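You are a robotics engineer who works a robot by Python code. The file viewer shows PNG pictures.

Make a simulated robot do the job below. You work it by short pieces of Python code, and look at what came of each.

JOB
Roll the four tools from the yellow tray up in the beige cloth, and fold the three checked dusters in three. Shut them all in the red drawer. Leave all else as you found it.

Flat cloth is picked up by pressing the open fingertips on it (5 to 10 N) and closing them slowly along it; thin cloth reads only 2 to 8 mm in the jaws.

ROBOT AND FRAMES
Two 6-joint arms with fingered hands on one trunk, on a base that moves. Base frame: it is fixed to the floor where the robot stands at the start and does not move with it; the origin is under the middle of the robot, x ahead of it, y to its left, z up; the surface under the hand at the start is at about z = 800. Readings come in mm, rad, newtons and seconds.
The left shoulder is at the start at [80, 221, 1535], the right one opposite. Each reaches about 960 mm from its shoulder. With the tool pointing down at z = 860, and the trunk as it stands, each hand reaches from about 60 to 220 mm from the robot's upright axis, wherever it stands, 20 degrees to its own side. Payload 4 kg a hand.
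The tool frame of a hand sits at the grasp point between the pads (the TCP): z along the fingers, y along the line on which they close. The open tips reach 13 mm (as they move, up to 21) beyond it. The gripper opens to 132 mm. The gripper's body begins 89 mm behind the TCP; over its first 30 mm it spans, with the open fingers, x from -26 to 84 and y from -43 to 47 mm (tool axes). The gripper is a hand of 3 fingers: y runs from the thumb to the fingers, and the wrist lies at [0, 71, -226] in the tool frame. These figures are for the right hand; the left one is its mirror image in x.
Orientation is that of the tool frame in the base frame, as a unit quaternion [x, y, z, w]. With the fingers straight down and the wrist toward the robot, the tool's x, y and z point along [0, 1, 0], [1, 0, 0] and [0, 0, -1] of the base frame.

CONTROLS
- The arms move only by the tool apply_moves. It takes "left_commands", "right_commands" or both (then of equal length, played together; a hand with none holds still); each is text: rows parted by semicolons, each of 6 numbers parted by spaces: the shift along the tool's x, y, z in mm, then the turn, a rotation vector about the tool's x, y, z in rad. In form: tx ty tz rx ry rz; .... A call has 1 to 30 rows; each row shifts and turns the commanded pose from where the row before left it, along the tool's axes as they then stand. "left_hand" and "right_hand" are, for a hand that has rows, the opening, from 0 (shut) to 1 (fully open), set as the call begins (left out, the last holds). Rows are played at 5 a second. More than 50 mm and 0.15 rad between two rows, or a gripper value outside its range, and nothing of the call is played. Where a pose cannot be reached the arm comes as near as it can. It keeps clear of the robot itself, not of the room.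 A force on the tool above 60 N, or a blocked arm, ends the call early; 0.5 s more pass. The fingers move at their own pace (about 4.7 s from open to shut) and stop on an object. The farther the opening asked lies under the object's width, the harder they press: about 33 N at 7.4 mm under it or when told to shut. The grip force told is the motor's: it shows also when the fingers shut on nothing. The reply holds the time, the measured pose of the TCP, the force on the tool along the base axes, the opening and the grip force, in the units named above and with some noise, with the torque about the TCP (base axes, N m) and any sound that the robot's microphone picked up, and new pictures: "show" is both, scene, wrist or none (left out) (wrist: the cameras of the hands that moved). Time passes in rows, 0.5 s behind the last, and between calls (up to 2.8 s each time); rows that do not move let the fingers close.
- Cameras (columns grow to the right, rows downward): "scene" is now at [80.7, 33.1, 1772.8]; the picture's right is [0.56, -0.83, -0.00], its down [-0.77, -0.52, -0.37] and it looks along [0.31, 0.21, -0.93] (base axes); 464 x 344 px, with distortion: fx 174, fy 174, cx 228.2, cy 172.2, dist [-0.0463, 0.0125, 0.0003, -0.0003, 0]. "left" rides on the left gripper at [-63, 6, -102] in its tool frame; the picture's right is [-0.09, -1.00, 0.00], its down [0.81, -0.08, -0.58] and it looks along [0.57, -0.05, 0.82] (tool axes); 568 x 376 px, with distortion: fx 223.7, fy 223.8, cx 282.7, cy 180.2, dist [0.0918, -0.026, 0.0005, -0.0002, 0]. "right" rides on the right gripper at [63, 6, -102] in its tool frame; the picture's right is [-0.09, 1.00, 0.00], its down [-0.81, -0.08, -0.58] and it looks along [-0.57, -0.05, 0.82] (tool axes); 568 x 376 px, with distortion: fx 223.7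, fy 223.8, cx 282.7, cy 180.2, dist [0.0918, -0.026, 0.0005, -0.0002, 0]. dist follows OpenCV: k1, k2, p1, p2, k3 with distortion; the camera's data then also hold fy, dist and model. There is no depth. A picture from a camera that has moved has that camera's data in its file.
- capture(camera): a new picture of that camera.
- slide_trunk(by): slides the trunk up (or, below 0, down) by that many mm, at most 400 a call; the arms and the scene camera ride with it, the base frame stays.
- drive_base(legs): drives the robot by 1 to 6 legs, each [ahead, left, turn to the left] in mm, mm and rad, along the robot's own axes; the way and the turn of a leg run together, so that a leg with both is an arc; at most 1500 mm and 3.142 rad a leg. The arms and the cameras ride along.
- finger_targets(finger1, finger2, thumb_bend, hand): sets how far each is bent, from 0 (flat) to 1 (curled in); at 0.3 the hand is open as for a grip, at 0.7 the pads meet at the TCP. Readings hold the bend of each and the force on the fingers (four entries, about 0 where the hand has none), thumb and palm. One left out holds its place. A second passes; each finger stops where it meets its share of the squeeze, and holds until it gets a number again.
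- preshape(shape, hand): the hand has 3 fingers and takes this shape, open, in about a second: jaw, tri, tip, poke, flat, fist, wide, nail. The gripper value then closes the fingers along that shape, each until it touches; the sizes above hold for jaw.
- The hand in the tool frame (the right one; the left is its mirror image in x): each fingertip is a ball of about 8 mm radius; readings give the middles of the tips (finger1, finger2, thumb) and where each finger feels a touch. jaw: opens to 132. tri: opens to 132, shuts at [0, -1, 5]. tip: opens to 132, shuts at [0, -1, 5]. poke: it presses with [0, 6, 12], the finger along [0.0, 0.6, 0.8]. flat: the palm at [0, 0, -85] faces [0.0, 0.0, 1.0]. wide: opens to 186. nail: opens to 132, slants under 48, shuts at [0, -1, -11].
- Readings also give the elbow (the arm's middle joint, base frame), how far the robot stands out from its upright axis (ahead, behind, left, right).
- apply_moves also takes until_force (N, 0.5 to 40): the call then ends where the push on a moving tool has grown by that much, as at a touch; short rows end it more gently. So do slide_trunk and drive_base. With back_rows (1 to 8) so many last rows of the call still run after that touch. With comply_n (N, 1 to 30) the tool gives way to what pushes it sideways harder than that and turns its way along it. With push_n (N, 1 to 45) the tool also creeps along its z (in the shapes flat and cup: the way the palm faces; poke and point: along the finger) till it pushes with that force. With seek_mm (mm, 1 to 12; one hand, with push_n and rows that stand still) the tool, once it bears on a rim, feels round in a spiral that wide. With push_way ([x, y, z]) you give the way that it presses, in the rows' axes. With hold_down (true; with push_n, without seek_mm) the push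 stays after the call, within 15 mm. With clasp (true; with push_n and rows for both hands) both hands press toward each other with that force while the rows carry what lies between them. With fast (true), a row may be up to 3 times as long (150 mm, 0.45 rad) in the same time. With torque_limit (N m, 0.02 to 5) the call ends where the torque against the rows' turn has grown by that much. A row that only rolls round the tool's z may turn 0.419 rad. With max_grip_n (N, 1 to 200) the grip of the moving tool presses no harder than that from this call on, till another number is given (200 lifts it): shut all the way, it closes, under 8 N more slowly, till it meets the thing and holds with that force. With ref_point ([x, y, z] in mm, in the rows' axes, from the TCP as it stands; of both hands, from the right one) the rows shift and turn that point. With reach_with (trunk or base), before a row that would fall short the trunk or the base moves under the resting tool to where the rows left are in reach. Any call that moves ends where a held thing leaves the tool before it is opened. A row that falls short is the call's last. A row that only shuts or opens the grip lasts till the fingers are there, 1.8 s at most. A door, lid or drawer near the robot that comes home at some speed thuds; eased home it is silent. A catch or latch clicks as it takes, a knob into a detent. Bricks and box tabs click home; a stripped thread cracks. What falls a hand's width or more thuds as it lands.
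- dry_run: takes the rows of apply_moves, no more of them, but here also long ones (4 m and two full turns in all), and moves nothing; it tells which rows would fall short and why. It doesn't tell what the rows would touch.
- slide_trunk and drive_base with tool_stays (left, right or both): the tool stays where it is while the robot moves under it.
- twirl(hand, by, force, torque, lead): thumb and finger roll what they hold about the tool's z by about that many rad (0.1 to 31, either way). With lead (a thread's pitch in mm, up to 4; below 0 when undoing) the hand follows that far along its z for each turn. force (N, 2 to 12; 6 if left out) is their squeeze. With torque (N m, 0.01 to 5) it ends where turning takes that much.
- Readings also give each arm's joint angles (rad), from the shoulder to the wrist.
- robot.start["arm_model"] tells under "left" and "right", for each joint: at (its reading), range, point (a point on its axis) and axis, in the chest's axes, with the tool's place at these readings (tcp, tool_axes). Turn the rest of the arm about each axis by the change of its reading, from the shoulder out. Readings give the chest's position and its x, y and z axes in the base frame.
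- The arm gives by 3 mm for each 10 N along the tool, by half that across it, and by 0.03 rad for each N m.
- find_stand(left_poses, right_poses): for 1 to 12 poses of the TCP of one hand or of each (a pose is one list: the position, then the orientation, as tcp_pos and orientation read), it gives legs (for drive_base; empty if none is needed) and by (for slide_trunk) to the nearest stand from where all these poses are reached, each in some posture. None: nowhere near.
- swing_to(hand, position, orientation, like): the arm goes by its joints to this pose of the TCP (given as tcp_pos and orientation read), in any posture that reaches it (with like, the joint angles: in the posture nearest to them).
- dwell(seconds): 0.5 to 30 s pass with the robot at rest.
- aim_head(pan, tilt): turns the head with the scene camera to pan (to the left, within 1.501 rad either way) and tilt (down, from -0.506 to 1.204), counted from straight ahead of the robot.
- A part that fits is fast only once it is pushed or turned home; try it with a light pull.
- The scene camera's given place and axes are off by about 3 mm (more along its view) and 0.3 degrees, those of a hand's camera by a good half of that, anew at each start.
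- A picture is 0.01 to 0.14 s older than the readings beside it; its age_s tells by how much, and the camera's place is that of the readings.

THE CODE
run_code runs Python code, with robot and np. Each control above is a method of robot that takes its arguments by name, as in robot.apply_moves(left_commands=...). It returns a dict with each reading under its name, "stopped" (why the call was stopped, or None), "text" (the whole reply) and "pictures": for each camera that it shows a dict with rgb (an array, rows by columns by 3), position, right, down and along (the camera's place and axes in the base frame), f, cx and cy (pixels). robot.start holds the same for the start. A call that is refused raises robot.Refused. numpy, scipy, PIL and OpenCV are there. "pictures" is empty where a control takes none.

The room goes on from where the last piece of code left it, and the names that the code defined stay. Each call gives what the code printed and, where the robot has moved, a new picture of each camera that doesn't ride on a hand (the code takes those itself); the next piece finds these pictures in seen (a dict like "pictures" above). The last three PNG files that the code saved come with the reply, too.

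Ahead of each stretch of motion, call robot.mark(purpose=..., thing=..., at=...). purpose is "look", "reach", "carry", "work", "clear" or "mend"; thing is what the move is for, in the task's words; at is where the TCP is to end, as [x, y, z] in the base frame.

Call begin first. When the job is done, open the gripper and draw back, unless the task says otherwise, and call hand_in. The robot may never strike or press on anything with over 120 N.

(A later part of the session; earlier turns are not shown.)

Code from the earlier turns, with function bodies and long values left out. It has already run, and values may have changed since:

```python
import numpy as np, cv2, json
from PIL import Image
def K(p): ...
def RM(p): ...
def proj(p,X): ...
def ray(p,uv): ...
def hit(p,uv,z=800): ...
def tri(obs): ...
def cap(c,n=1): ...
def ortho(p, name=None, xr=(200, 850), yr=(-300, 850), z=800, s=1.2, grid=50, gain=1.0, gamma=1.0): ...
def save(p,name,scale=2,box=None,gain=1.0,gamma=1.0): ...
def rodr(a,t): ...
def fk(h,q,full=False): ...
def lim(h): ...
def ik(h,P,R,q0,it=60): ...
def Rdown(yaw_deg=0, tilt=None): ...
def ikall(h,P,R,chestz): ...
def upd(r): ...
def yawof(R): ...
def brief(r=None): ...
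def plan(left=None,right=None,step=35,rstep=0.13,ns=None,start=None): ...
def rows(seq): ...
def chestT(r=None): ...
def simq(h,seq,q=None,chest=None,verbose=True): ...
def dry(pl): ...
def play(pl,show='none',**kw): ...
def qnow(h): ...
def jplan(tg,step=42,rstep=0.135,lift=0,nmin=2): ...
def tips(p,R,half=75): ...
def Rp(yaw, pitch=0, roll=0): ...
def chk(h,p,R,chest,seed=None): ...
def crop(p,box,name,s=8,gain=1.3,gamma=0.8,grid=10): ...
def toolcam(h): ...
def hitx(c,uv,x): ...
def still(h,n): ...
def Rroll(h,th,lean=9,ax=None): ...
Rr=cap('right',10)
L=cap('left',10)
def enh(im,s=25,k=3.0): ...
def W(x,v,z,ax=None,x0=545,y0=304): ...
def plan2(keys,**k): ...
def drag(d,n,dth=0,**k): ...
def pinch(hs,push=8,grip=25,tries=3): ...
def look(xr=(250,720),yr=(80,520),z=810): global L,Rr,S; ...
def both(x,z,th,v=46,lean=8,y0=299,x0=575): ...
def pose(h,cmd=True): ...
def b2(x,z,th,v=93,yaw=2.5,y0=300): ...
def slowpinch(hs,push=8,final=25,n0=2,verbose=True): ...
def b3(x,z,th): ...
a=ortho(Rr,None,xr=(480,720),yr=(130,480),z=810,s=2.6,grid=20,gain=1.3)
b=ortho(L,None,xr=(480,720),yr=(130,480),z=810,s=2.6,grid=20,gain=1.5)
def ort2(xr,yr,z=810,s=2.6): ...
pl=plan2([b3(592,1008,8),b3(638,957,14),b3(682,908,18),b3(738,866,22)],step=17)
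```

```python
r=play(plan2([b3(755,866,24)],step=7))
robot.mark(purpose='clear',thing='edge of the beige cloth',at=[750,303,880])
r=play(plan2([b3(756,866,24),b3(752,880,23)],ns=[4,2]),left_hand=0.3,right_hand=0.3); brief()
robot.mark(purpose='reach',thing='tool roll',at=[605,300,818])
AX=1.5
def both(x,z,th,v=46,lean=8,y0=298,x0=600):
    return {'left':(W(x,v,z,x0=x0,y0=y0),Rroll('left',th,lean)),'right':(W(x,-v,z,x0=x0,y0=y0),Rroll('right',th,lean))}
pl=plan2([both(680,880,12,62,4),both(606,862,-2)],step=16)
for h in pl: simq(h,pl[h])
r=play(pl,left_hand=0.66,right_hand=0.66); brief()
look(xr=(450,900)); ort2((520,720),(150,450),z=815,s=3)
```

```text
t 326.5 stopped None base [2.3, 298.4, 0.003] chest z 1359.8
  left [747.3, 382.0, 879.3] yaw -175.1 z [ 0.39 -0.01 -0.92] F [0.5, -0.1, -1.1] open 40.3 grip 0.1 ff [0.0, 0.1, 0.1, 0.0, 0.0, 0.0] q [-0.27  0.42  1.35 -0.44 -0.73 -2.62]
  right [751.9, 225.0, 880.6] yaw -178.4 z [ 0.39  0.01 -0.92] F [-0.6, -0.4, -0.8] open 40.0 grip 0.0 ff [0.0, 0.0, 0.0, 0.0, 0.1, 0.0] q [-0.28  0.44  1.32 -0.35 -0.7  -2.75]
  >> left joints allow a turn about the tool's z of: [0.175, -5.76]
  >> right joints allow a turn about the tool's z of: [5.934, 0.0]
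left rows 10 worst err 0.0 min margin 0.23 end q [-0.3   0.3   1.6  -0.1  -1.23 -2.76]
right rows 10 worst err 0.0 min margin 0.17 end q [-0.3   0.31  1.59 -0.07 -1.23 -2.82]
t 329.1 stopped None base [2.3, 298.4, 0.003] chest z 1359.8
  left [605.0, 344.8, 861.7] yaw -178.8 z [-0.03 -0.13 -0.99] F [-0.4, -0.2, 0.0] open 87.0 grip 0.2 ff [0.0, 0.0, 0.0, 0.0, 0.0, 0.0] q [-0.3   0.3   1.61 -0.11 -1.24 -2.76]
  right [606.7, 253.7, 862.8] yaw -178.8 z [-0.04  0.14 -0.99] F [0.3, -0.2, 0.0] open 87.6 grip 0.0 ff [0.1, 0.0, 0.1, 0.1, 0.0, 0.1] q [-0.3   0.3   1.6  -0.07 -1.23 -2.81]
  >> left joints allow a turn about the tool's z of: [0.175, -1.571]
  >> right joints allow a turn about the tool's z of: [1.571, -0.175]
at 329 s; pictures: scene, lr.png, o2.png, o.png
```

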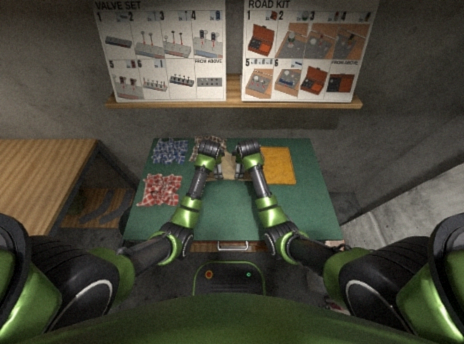

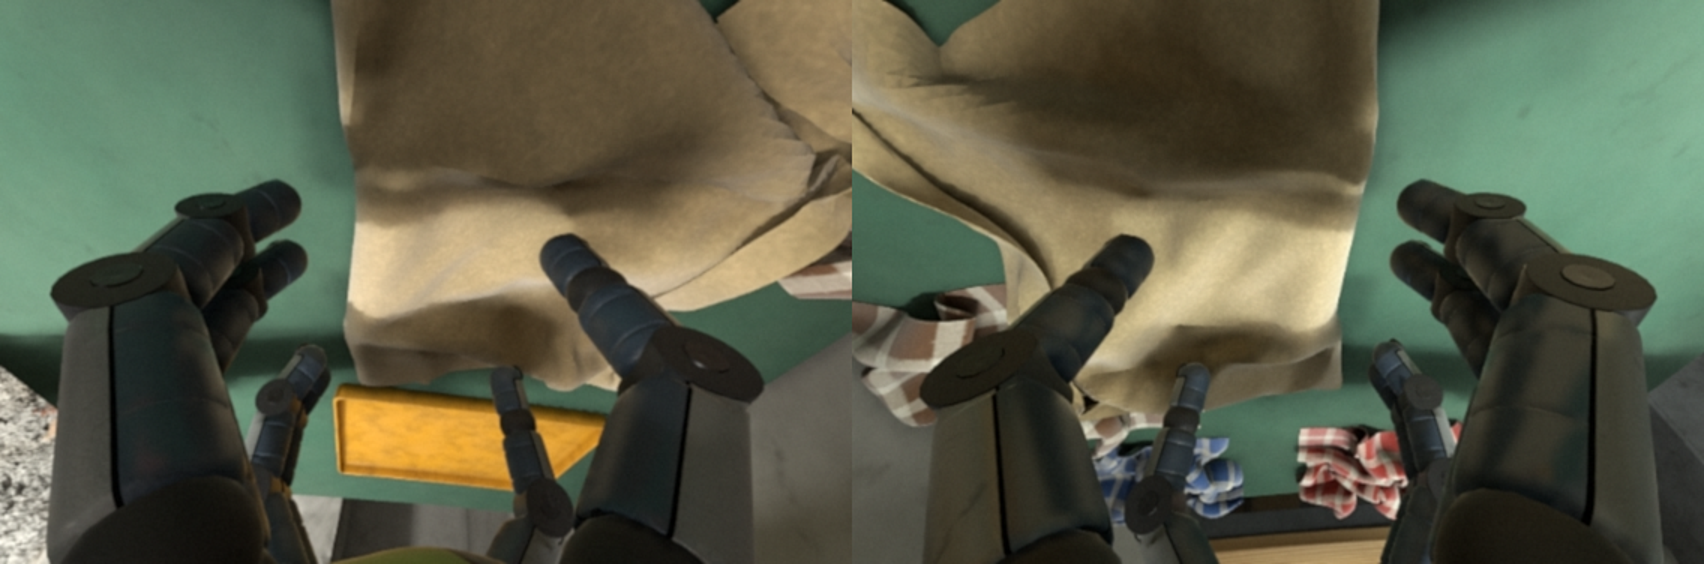

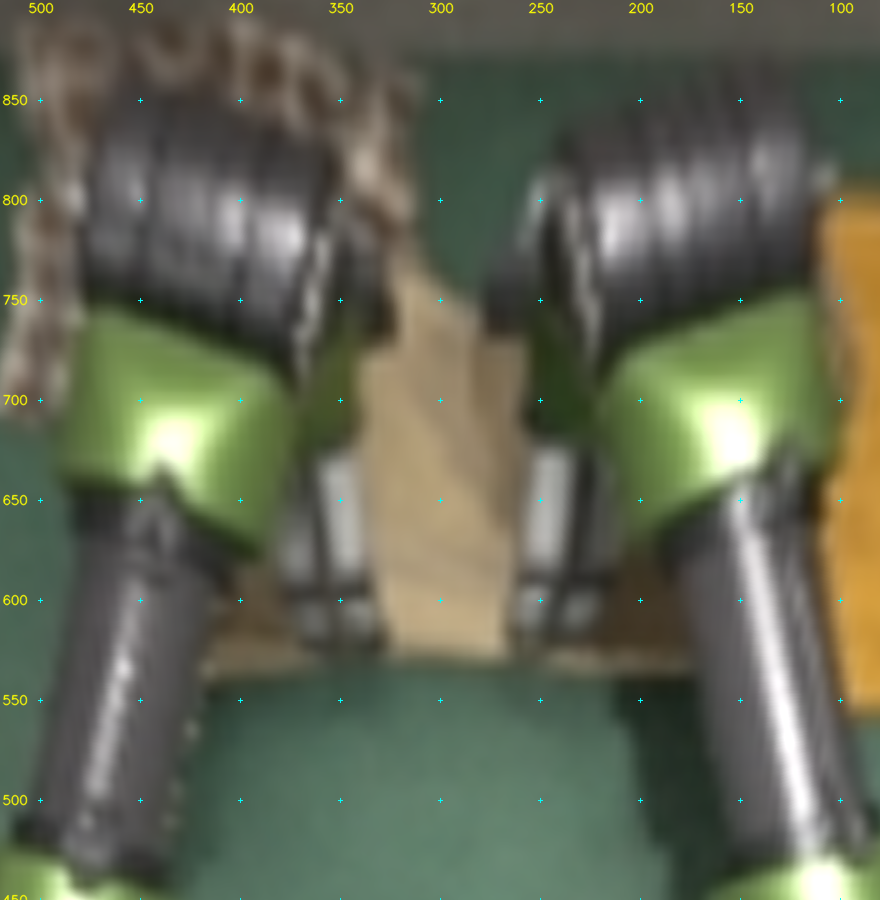

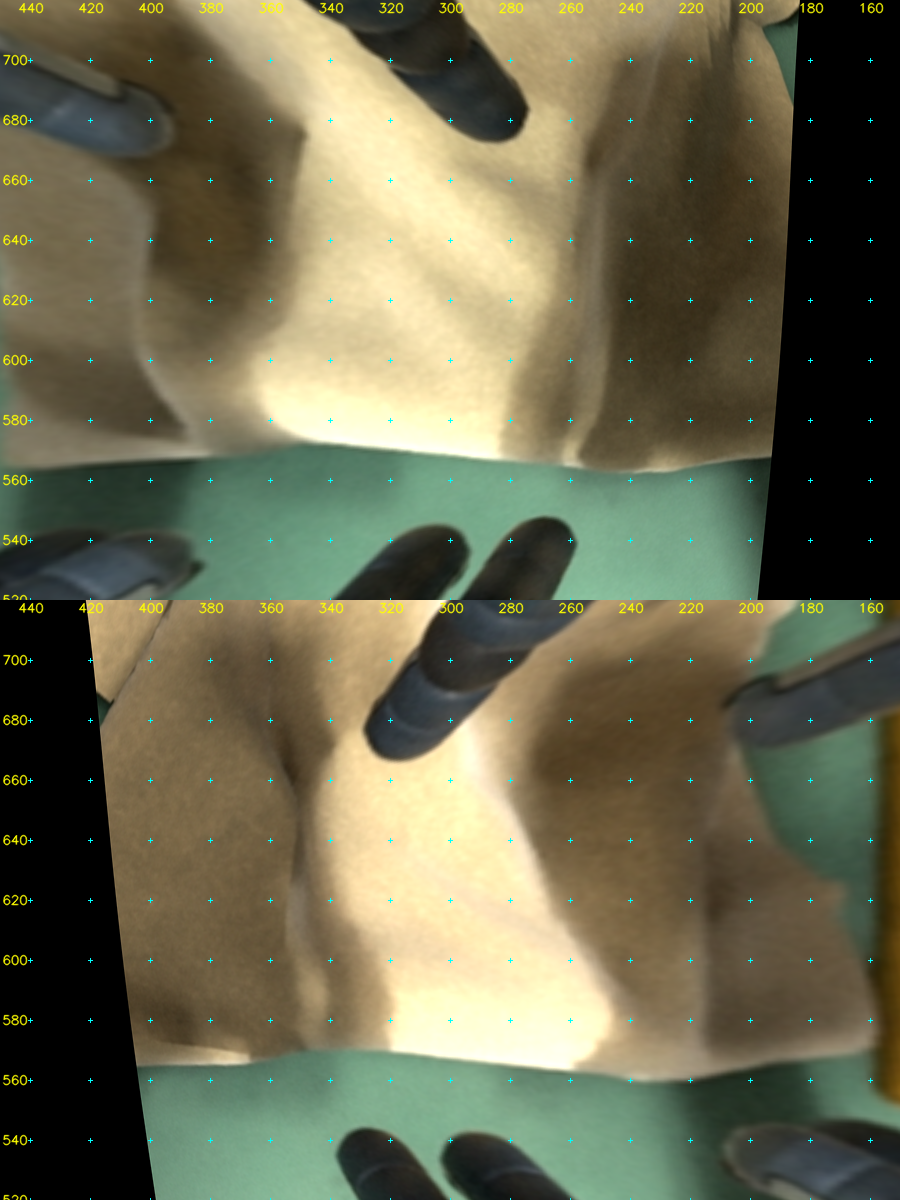

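```python
r=play(plan2([both(605,835,-1),both(605,817.5,-1)],step=[10,5]),until_force=4); brief()
if max(r['left_tcp_pos'][2],r['right_tcp_pos'][2])<821:
    r=play(plan2([both(599,818,-1)],ns=[9]),left_hand=0.0,right_hand=0.0,max_grip_n=18); brief(); print(r['left_fingertips'],r['right_fingertips'])
look(xr=(450,900))
```

```text
t 331.5 stopped None base [2.3, 298.4, 0.003] chest z 1359.8
  left [603.9, 343.7, 817.8] yaw -178.2 z [-0.02 -0.14 -0.99] F [-0.5, 0.3, 0.5] open 87.0 grip 0.0 ff [0.0, 0.0, 0.0, 0.0, 0.0, 0.0] q [-0.31  0.26  1.52 -0.12 -1.1  -2.73]
  right [606.6, 251.9, 816.9] yaw -178.7 z [-0.02  0.14 -0.99] F [0.0, -0.4, 0.2] open 87.6 grip 0.0 ff [0.0, 0.0, 0.0, 0.0, 0.0, 0.1] q [-0.3   0.27  1.51 -0.08 -1.09 -2.8 ]
  >> left joints allow a turn about the tool's z of: [0.175, -1.745]
  >> right joints allow a turn about the tool's z of: [1.92, 0.0]
t 334.4 stopped None base [2.3, 298.4, 0.003] chest z 1359.9
  left [598.1, 344.3, 819.5] yaw -178.3 z [-0.   -0.14 -0.99] F [-0.2, 0.7, 3.2] open 34.5 grip 0.0 ff [0.0, 0.0, 0.0, 0.1, 0.1, 0.0] q [-0.31  0.24  1.56 -0.13 -1.1  -2.73]
  right [601.0, 251.7, 819.3] yaw -178.3 z [-0.02  0.14 -0.99] F [1.1, -0.3, 2.4] open 33.9 grip 0.0 ff [0.2, 0.1, 0.0, 0.0, 0.0, 0.0] q [-0.3   0.26  1.53 -0.08 -1.1  -2.81]
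  >> left joints allow a turn about the tool's z of: [0.175, -1.745]
  >> right joints allow a turn about the tool's z of: [1.92, -0.175]
[[-11.8, 25.2, 6.0], [12.1, 23.8, 5.5], [0.5, -31.2, 5.3]] [[11.8, 26.1, 5.7], [-12.2, 25.1, 6.2], [0.0, -28.2, 5.7]]
at 337 s; pictures: scene, lr.png, o2.png
```

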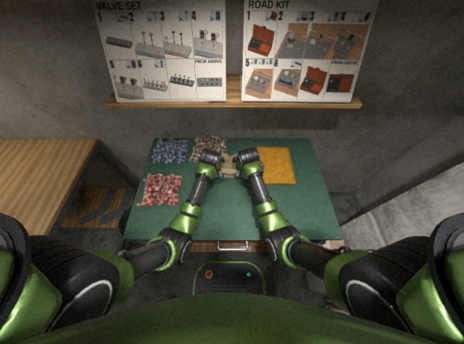

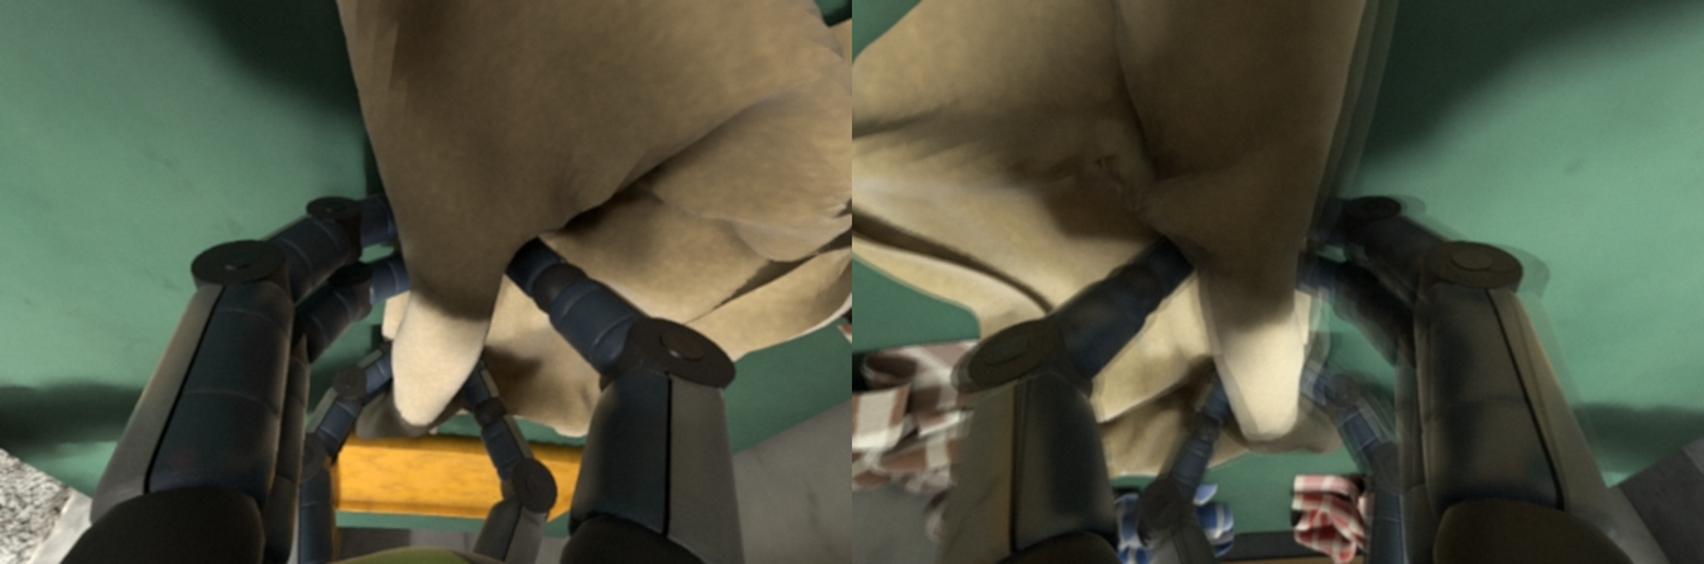

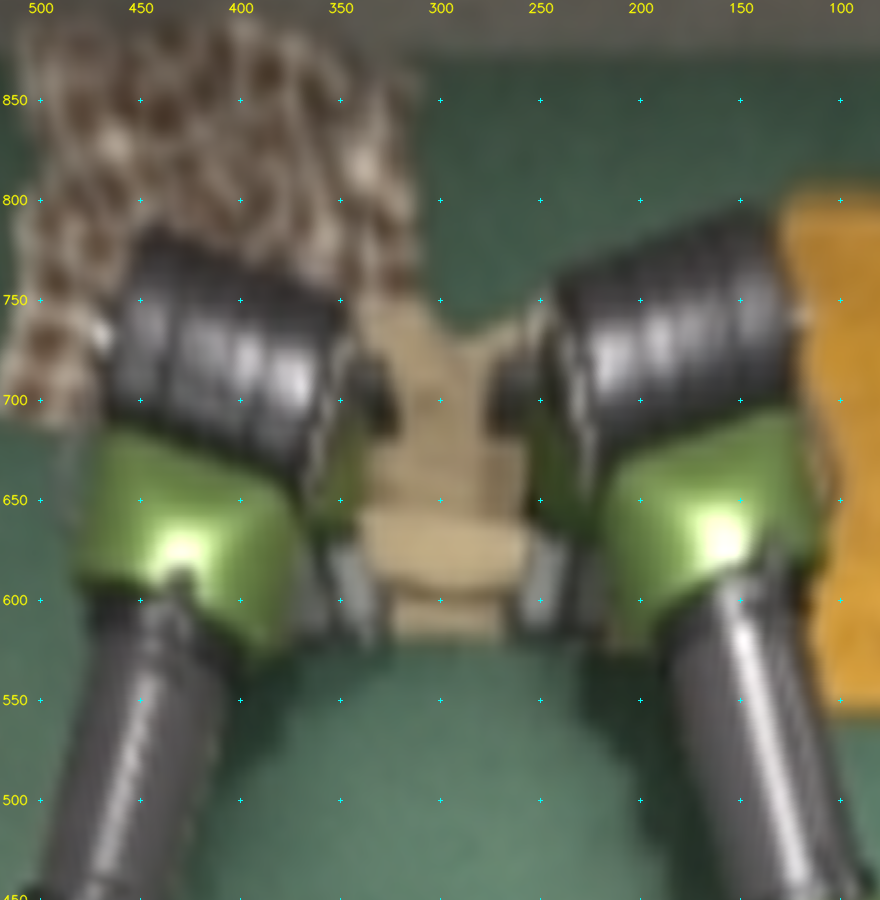

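```python
r=upd(robot.dwell(seconds=0.5)); brief(); print(r['left_fingertips'],r['right_fingertips'])
look(xr=(450,900)); save(L,'l.png',gain=1.4); save(Rr,'r.png',gain=1.4)
```

```text
t 337.2 stopped None base [2.3, 298.4, 0.003] chest z 1359.8
  left [598.4, 343.9, 823.2] yaw -178.2 z [ 0.   -0.15 -0.99] F [-0.5, 0.1, 10.0] open 31.3 grip 5.1 ff [0.1, 0.4, 0.0, 0.1, 0.0, 0.0] q [-0.31  0.24  1.56 -0.12 -1.11 -2.73]
  right [599.7, 251.7, 821.1] yaw -178.3 z [-0.02  0.14 -0.99] F [-1.4, -0.6, 6.1] open 33.6 grip 5.4 ff [0.2, 1.3, 0.0, 0.0, 0.1, 0.0] q [-0.3   0.26  1.53 -0.08 -1.11 -2.81]
[[-12.2, 11.5, 4.4], [12.5, 7.8, 4.0], [0.2, -37.3, 3.1]] [[12.0, 14.7, 4.3], [-11.9, 11.2, 5.3], [0.2, -36.6, 2.8]]
at 337 s; pictures: scene, o2.png, l.png, r.png
```

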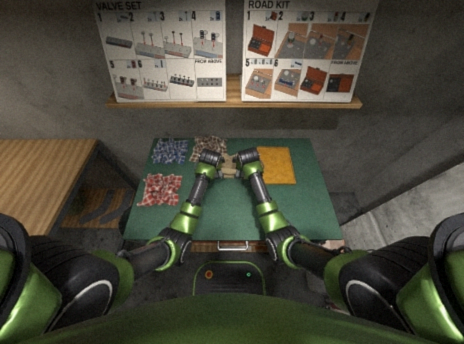

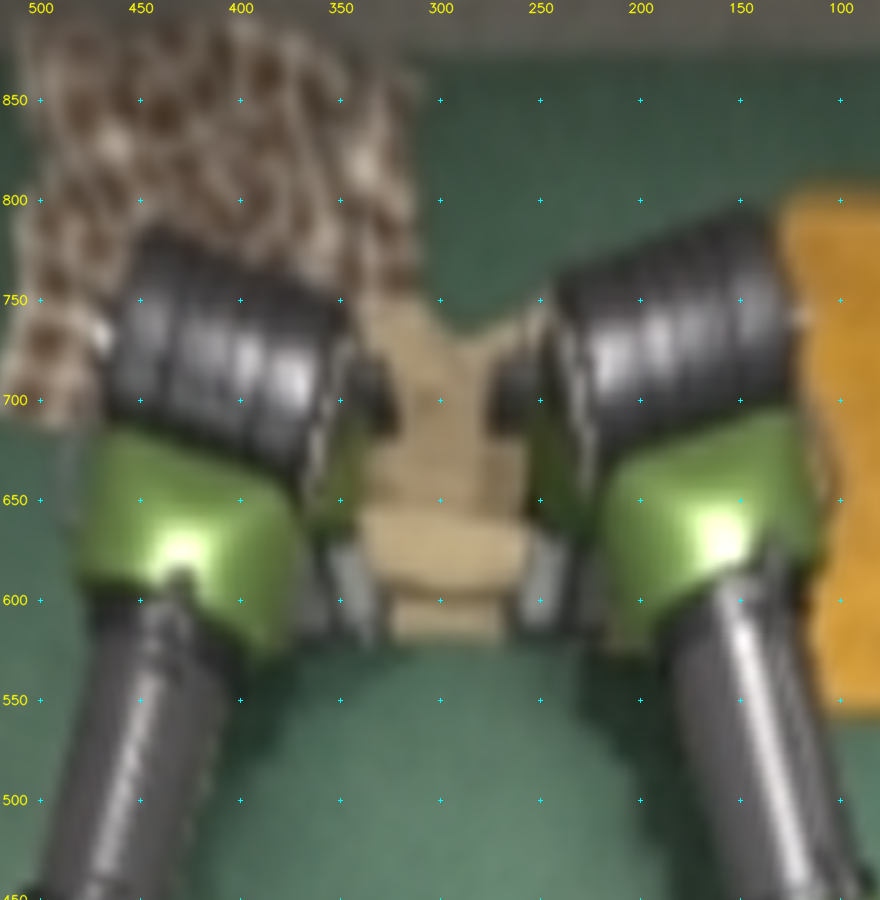

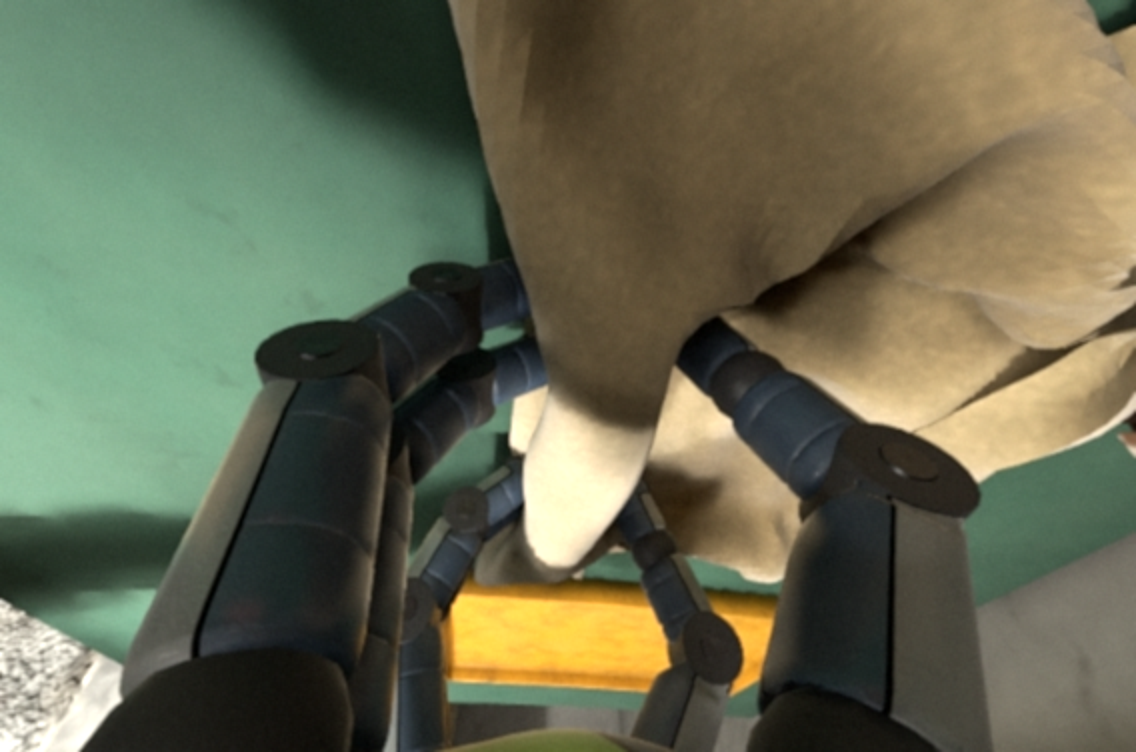

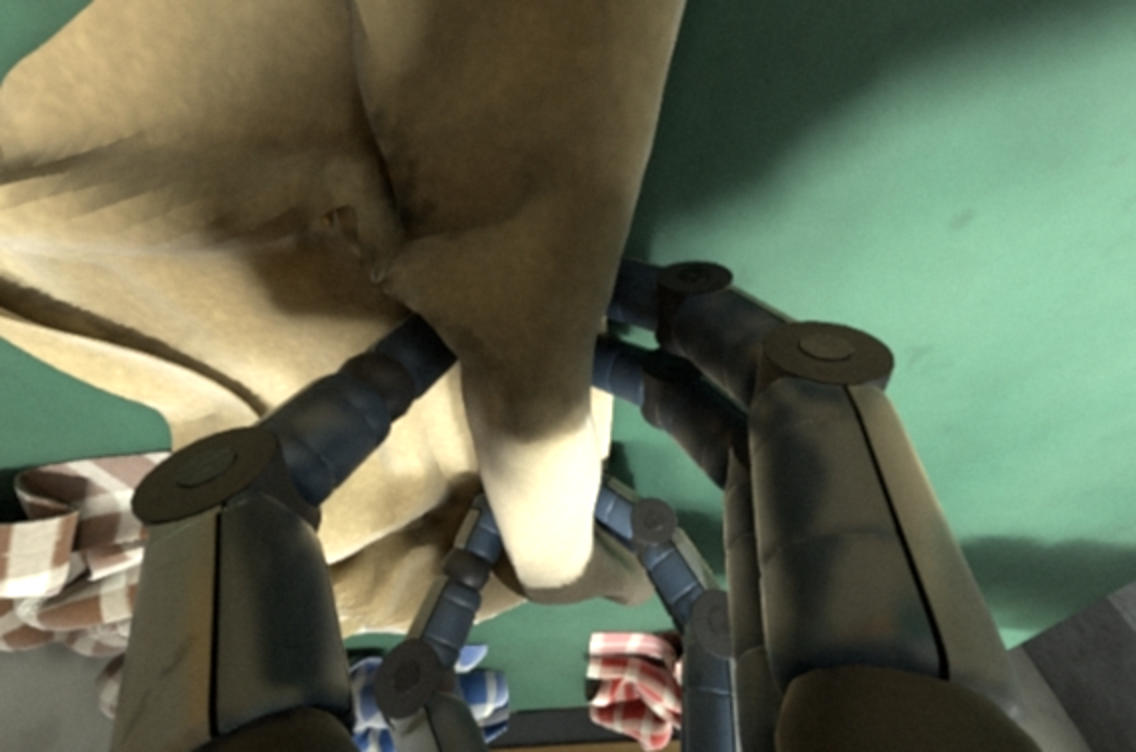

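```python
robot.mark(purpose='mend',thing='beige cloth: take up the slack of the wrap',at=[630,298,818])
pl=plan2([both(612,821,-3),both(630,819,-3)],ns=[8,6])
r=play(pl,left_hand=0.72,right_hand=0.72,push_n=4); brief(); print(r['left_fingertips'],r['right_fingertips'])
look(xr=(450,900))
```

```text
t 340.7 stopped None base [2.3, 298.4, 0.003] chest z 1359.8
  left [628.0, 344.1, 817.1] yaw -178.5 z [-0.05 -0.13 -0.99] F [0.9, 0.9, 4.9] open 89.9 grip 5.6 ff [0.0, 0.0, 0.0, 0.0, 4.2, 0.1] q [-0.29  0.35  1.4  -0.1  -1.1  -2.76]
  right [630.8, 253.0, 816.1] yaw -178.4 z [-0.04  0.14 -0.99] F [-4.5, 0.0, 6.5] open 96.3 grip 0.0 ff [0.0, 0.0, 0.0, 0.0, 6.1, 0.0] q [-0.29  0.35  1.39 -0.06 -1.08 -2.82]
  >> left joints allow a turn about the tool's z of: [0.175, -2.618]
  >> right joints allow a turn about the tool's z of: [2.443, 0.0]
[[-12.1, 50.9, 5.6], [12.1, 51.8, 5.5], [-0.2, -55.4, 3.8]] [[12.1, 56.3, 5.1], [-11.6, 56.0, 5.3], [0.2, -56.4, 4.0]]
at 341 s; pictures: scene, lr.png, o2.png
```

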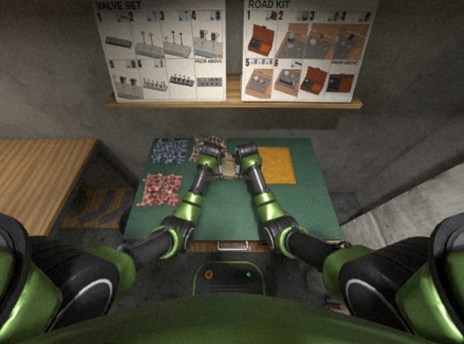

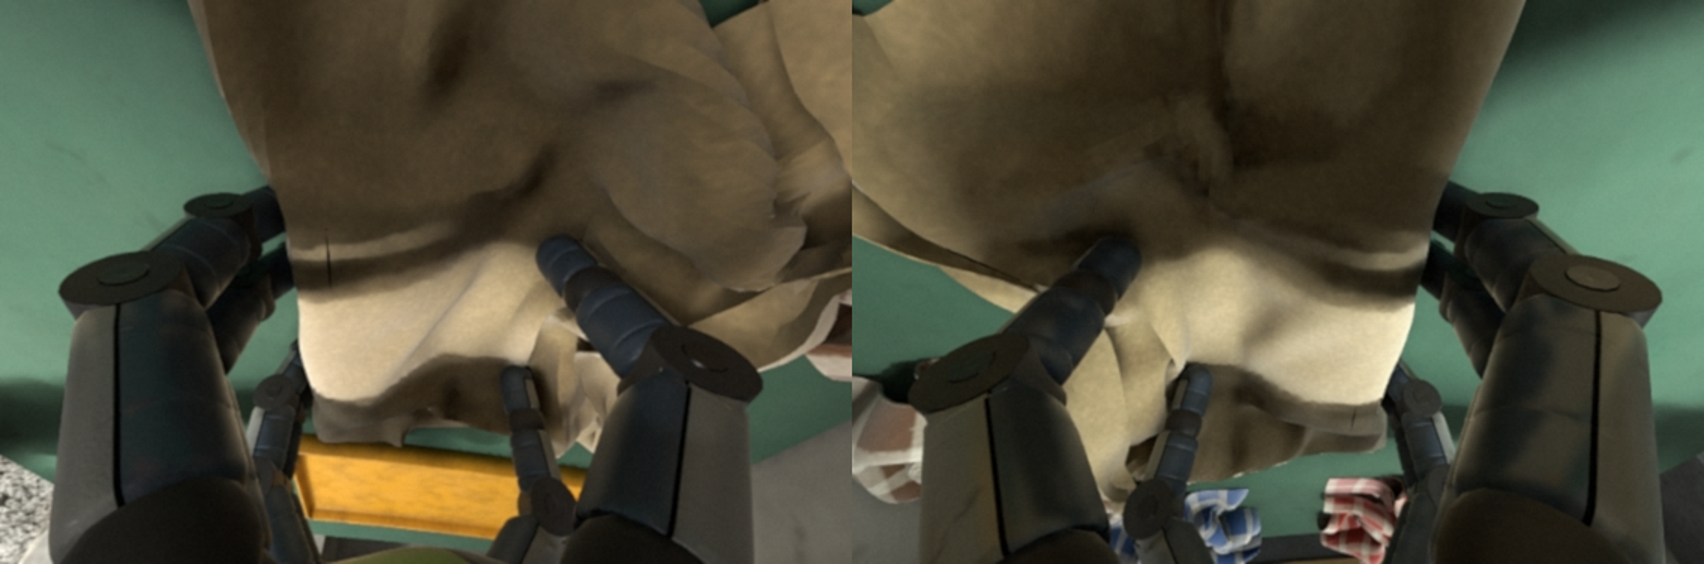

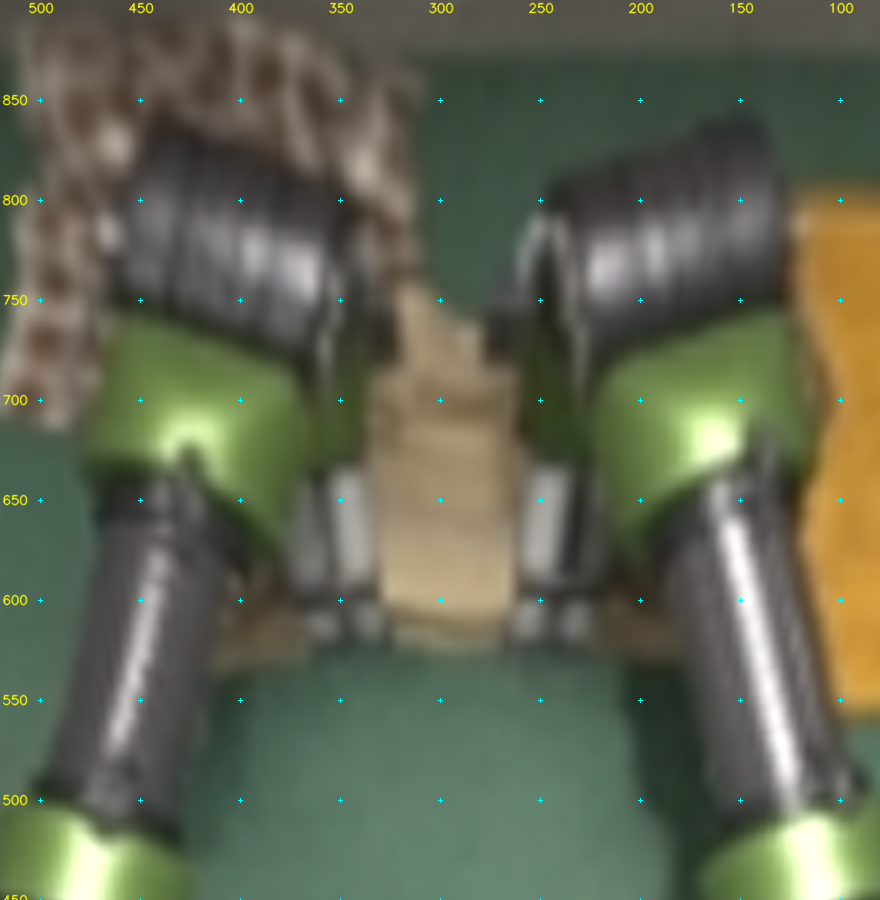

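```python
L=cap('left',10); Rr=cap('right',10)
crop(L,(170,110,420,310),'a.png',4,gain=1.6,grid=20); crop(Rr,(150,110,400,310),'b.png',4,gain=1.6,grid=20)
print(tri([(L,(218.7,173)),(Rr,(334,277))]))
```

```text
(array([598.91299754, 349.39875144, 833.73803559]), [1.782821669772697, 1.0730798348099406])
at 341 s; pictures: a.png, b.png
```

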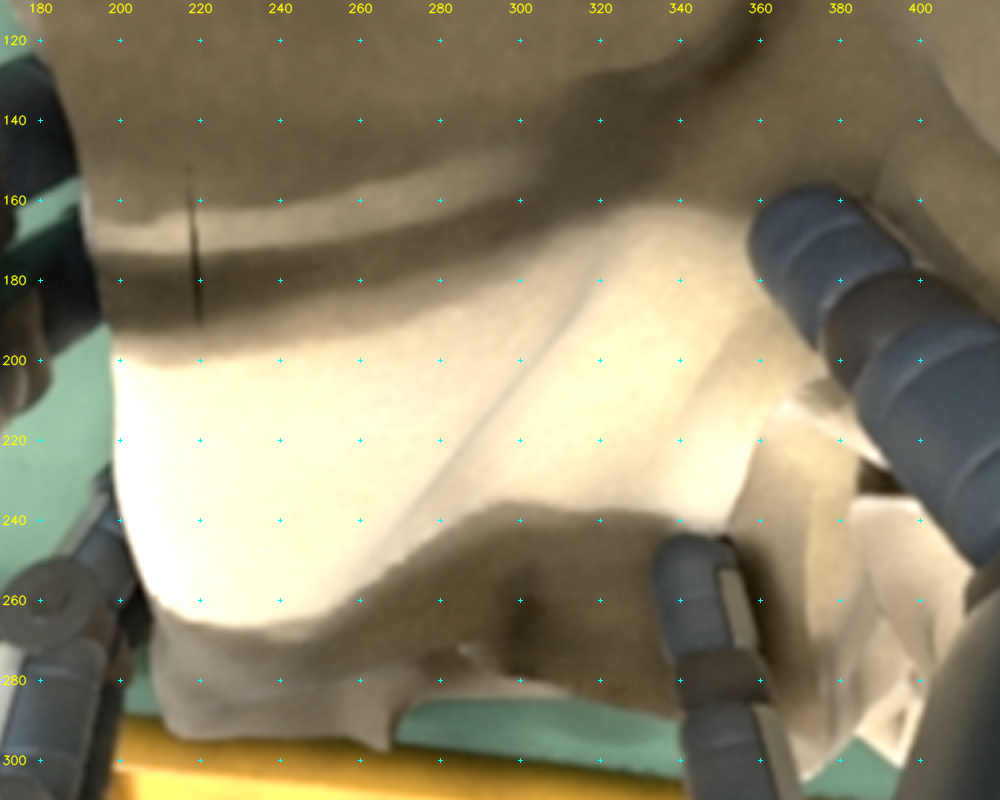

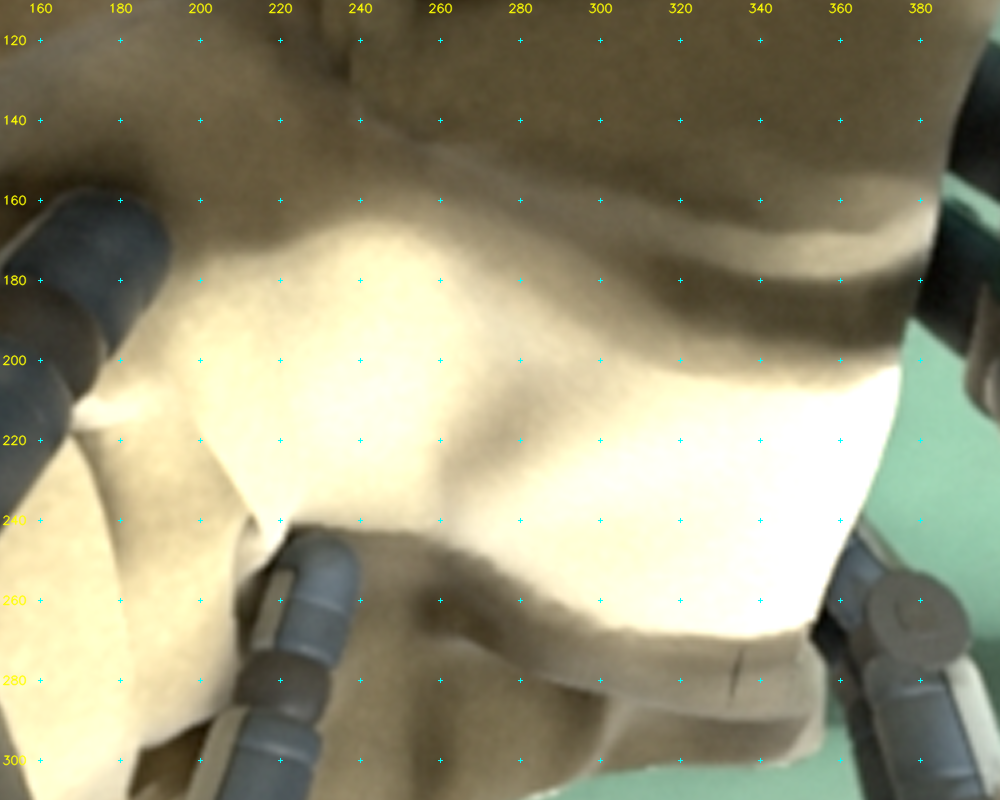

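```python
robot.mark(purpose='reach',thing='tool roll',at=[611,298,818])
r=play(plan2([both(630,842,-1)],ns=[3]))
r=play(plan2([both(612,843,0)],ns=[8]),left_hand=0.41,right_hand=0.41); brief()
r=play(plan2([both(612,817.5,0)],step=5),until_force=4); brief()
look(xr=(450,900))
```

```text
t 344.5 stopped None base [2.3, 298.4, 0.003] chest z 1359.8
  left [610.2, 343.9, 843.6] yaw -178.6 z [-0.   -0.14 -0.99] F [-0.2, 0.1, 0.1] open 54.5 grip 0.0 ff [0.1, 0.0, 0.0, 0.1, 0.0, 0.1] q [-0.3   0.28  1.57 -0.12 -1.15 -2.75]
  right [613.8, 252.1, 842.7] yaw -178.5 z [-0.    0.14 -0.99] F [0.4, -0.4, 0.0] open 52.8 grip 0.0 ff [0.1, 0.0, 0.0, 0.1, 0.0, 0.0] q [-0.3   0.29  1.56 -0.08 -1.14 -2.81]
  >> left joints allow a turn about the tool's z of: [0.175, -1.745]
  >> right joints allow a turn about the tool's z of: [1.745, -0.175]
t 346.5 stopped None base [2.3, 298.4, 0.003] chest z 1359.8
  left [610.8, 344.3, 817.2] yaw -178.3 z [ 0.   -0.14 -0.99] F [-0.9, 0.1, 1.3] open 54.8 grip 0.0 ff [0.1, 0.0, 0.0, 0.0, 0.1, 0.1] q [-0.31  0.27  1.51 -0.13 -1.08 -2.73]
  right [612.5, 253.1, 817.6] yaw -178.5 z [-0.    0.14 -0.99] F [-0.2, -0.5, 1.3] open 53.1 grip 0.1 ff [0.0, 0.0, 0.0, 0.0, 0.0, 0.1] q [-0.3   0.28  1.5  -0.09 -1.07 -2.8 ]
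  >> left joints allow a turn about the tool's z of: [0.175, -1.92]
  >> right joints allow a turn about the tool's z of: [1.92, -0.175]
at 347 s; pictures: scene, lr.png, o2.png
```

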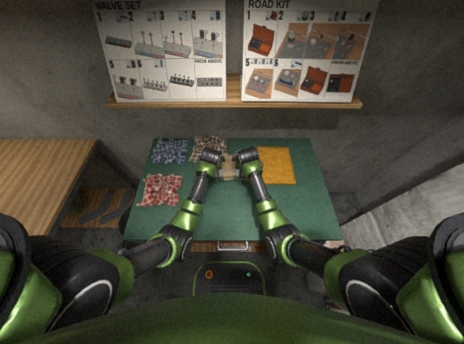

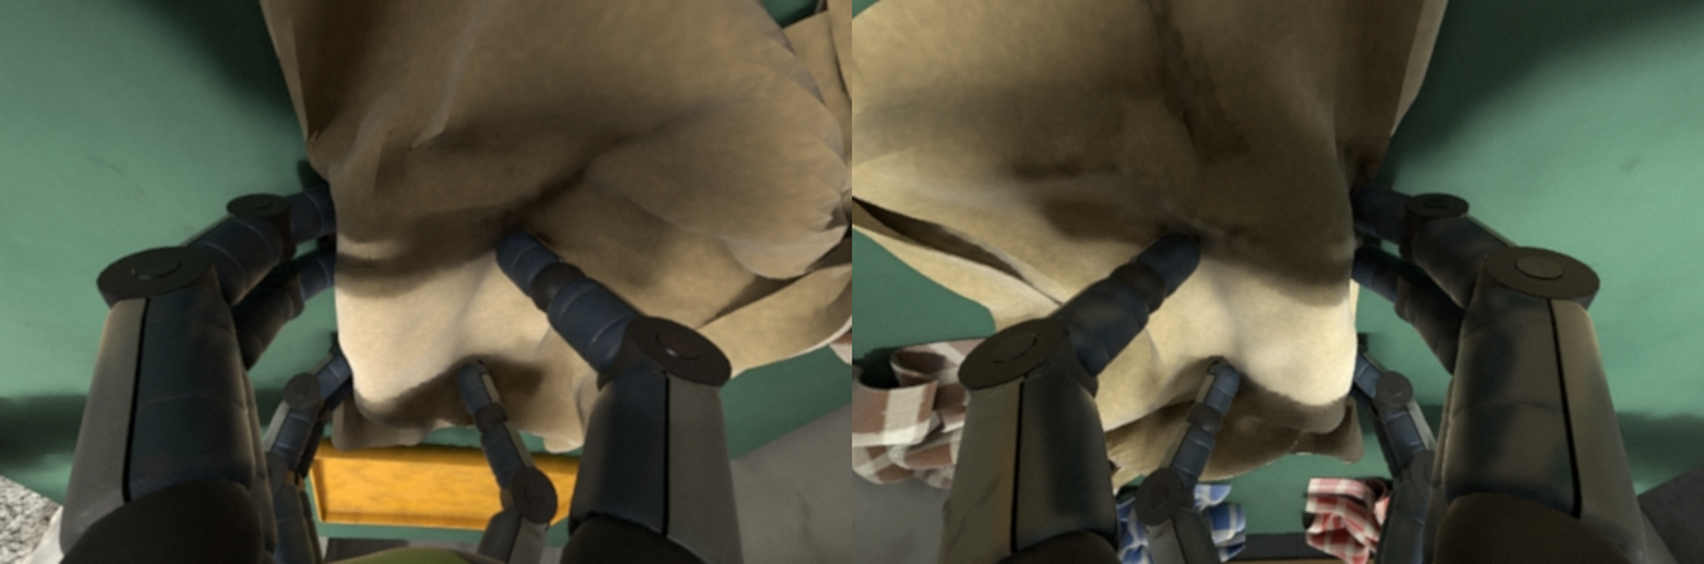

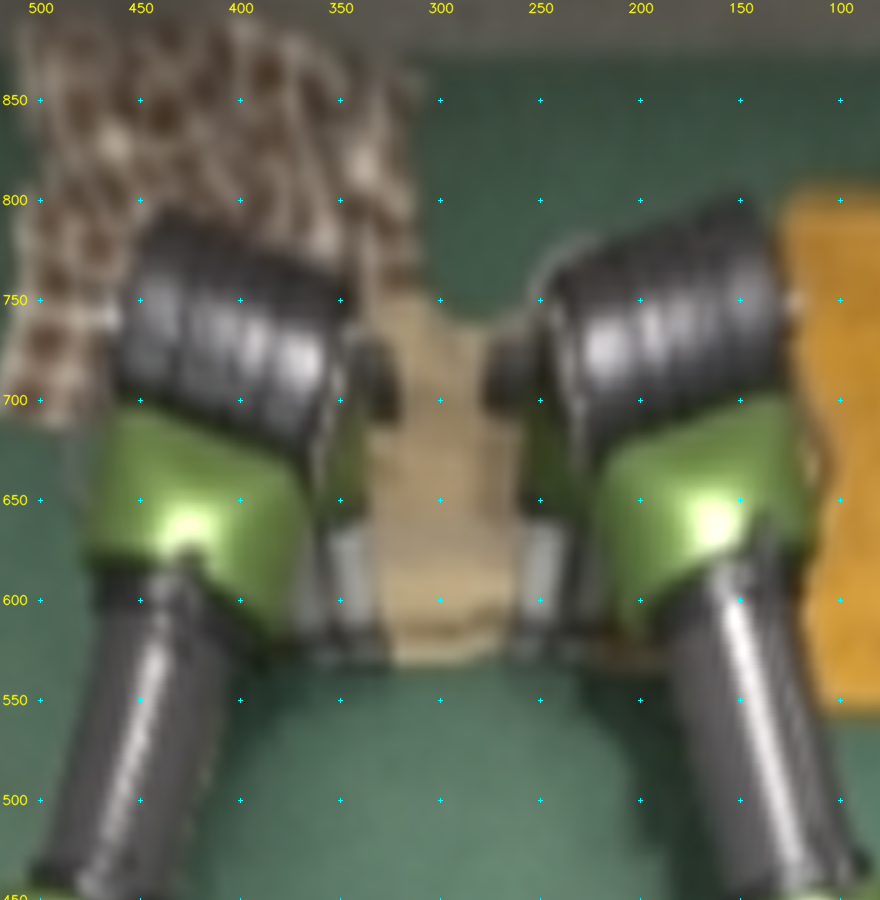

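```python
r=play(plan2([both(610,818.5,0)],ns=[8]),left_hand=0.0,right_hand=0.0,max_grip_n=20); brief(); print(r['left_fingertips'],r['right_fingertips'])
robot.mark(purpose='work',thing='tool roll: turn it onto its long end',at=[480,298,830])
r=play(plan2([both(606,842,0)],step=5)); brief(); print(r['left_fingertips'],r['right_fingertips'])
look(xr=(450,900))
```

```text
t 351.0 stopped None base [2.3, 298.4, 0.003] chest z 1359.8
  left [609.2, 344.7, 820.0] yaw -178.6 z [ 0.01 -0.15 -0.99] F [-0.4, -1.3, 1.8] open 35.7 grip 4.9 ff [0.0, 1.0, 0.0, 0.0, 0.0, 0.0] q [-0.3   0.26  1.52 -0.12 -1.08 -2.74]
  right [612.5, 252.7, 820.3] yaw -178.6 z [ 0.    0.14 -0.99] F [1.1, 1.3, 4.8] open 36.0 grip 4.7 ff [0.5, 0.4, 0.1, 0.0, 0.0, 0.1] q [-0.3   0.28  1.51 -0.08 -1.07 -2.8 ]
  >> left joints allow a turn about the tool's z of: [0.175, -1.92]
  >> right joints allow a turn about the tool's z of: [1.92, -0.175]
[[-12.3, 19.9, 5.3], [12.3, 18.3, 4.7], [-0.7, -33.1, 3.6]] [[12.4, 23.8, 4.2], [-12.2, 20.9, 4.4], [0.5, -28.6, 4.3]]
t 352.5 stopped None base [2.2, 298.4, 0.003] chest z 1359.9
  left [604.9, 343.7, 841.8] yaw -178.6 z [ 0.01 -0.13 -0.99] F [-1.0, 0.5, 3.3] open 15.7 grip 7.4 ff [0.0, 0.1, 0.0, 0.0, 0.4, 0.1] q [-0.31  0.26  1.59 -0.13 -1.15 -2.74]
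  right [605.5, 251.4, 842.0] yaw -178.6 z [-0.    0.14 -0.99] F [-1.0, -1.1, 1.5] open 14.2 grip 15.3 ff [0.0, 0.0, 0.0, 0.1, 0.0, 0.1] q [-0.3   0.26  1.58 -0.08 -1.14 -2.8 ]
  >> left joints allow a turn about the tool's z of: [0.175, -1.745]
  >> right joints allow a turn about the tool's z of: [1.745, -0.175]
[[-12.7, 6.3, 2.6], [11.7, 2.7, 2.0], [-0.4, -14.8, 1.3]] [[12.0, 9.1, 1.8], [-11.7, 6.2, 2.0], [0.0, -8.7, 0.8]]
at 353 s; pictures: scene, lr.png, o2.png
```

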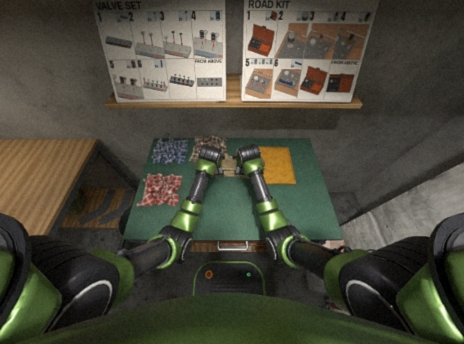

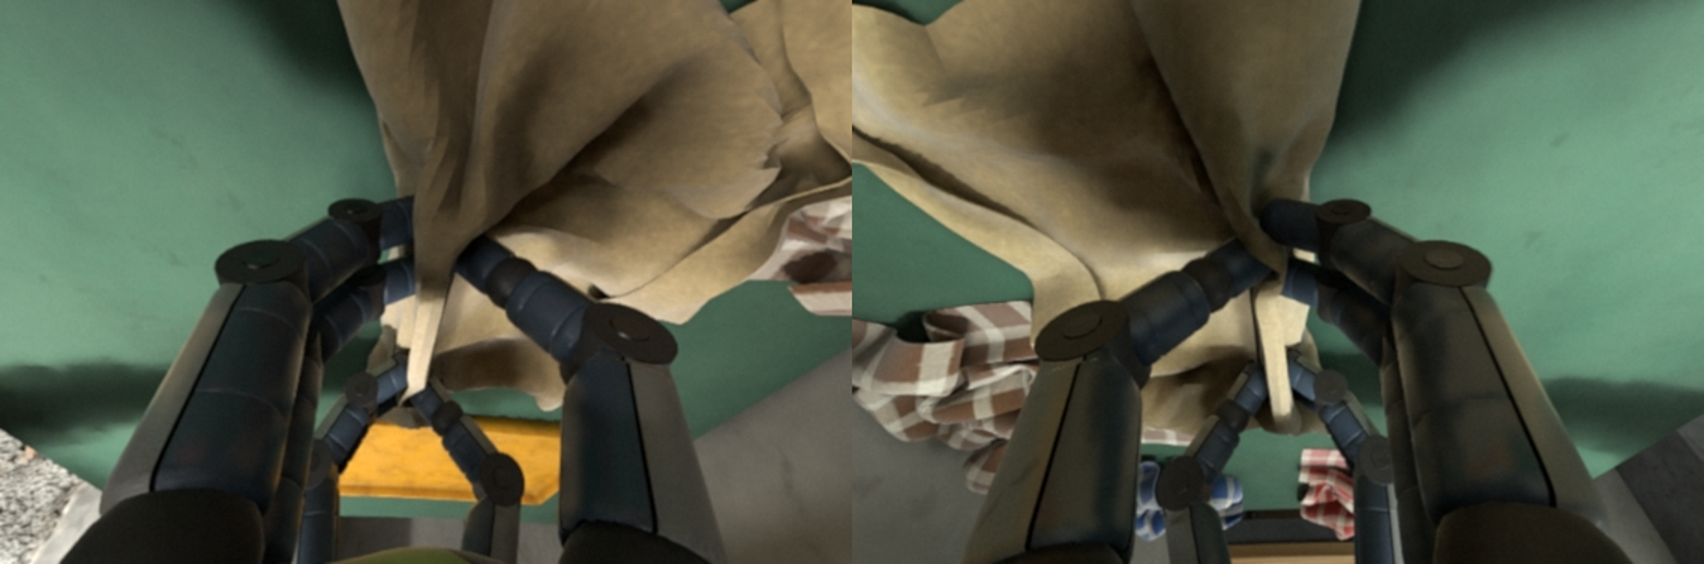

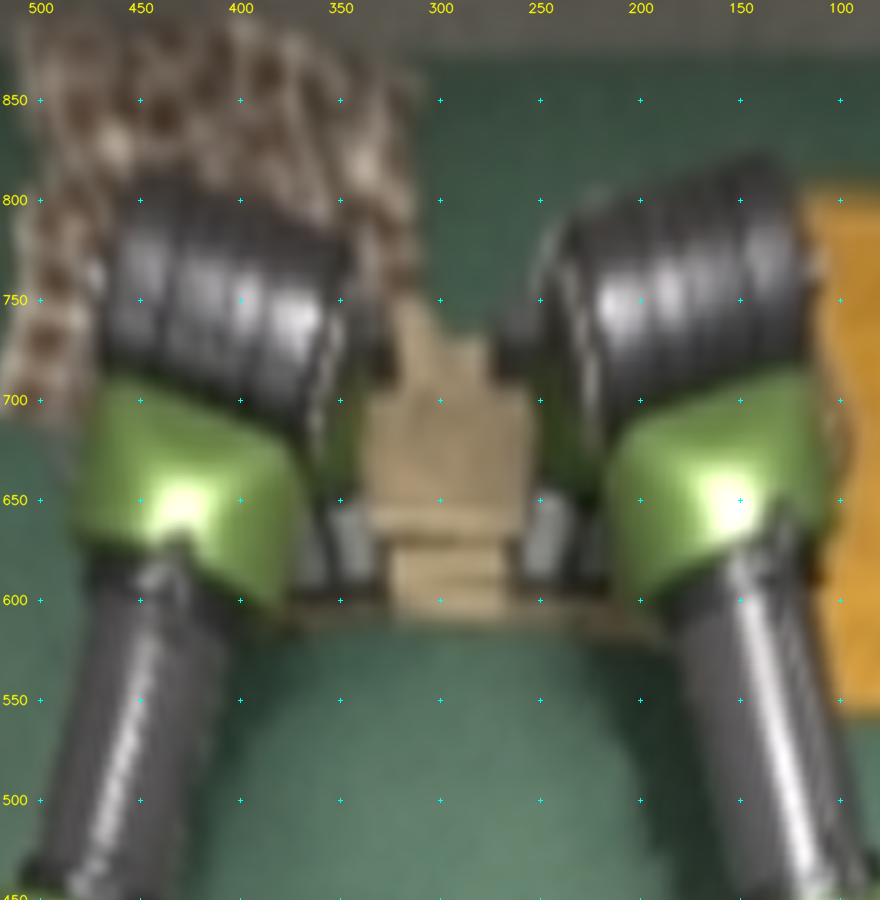

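```python
S=cap('scene',3); L=cap('left',2); Rr=cap('right',2)
save(S,'s.png',2.5); save(L,'l.png',2); save(Rr,'r.png',2)
```

```text
at 353 s; pictures: s.png, l.png, r.png
```

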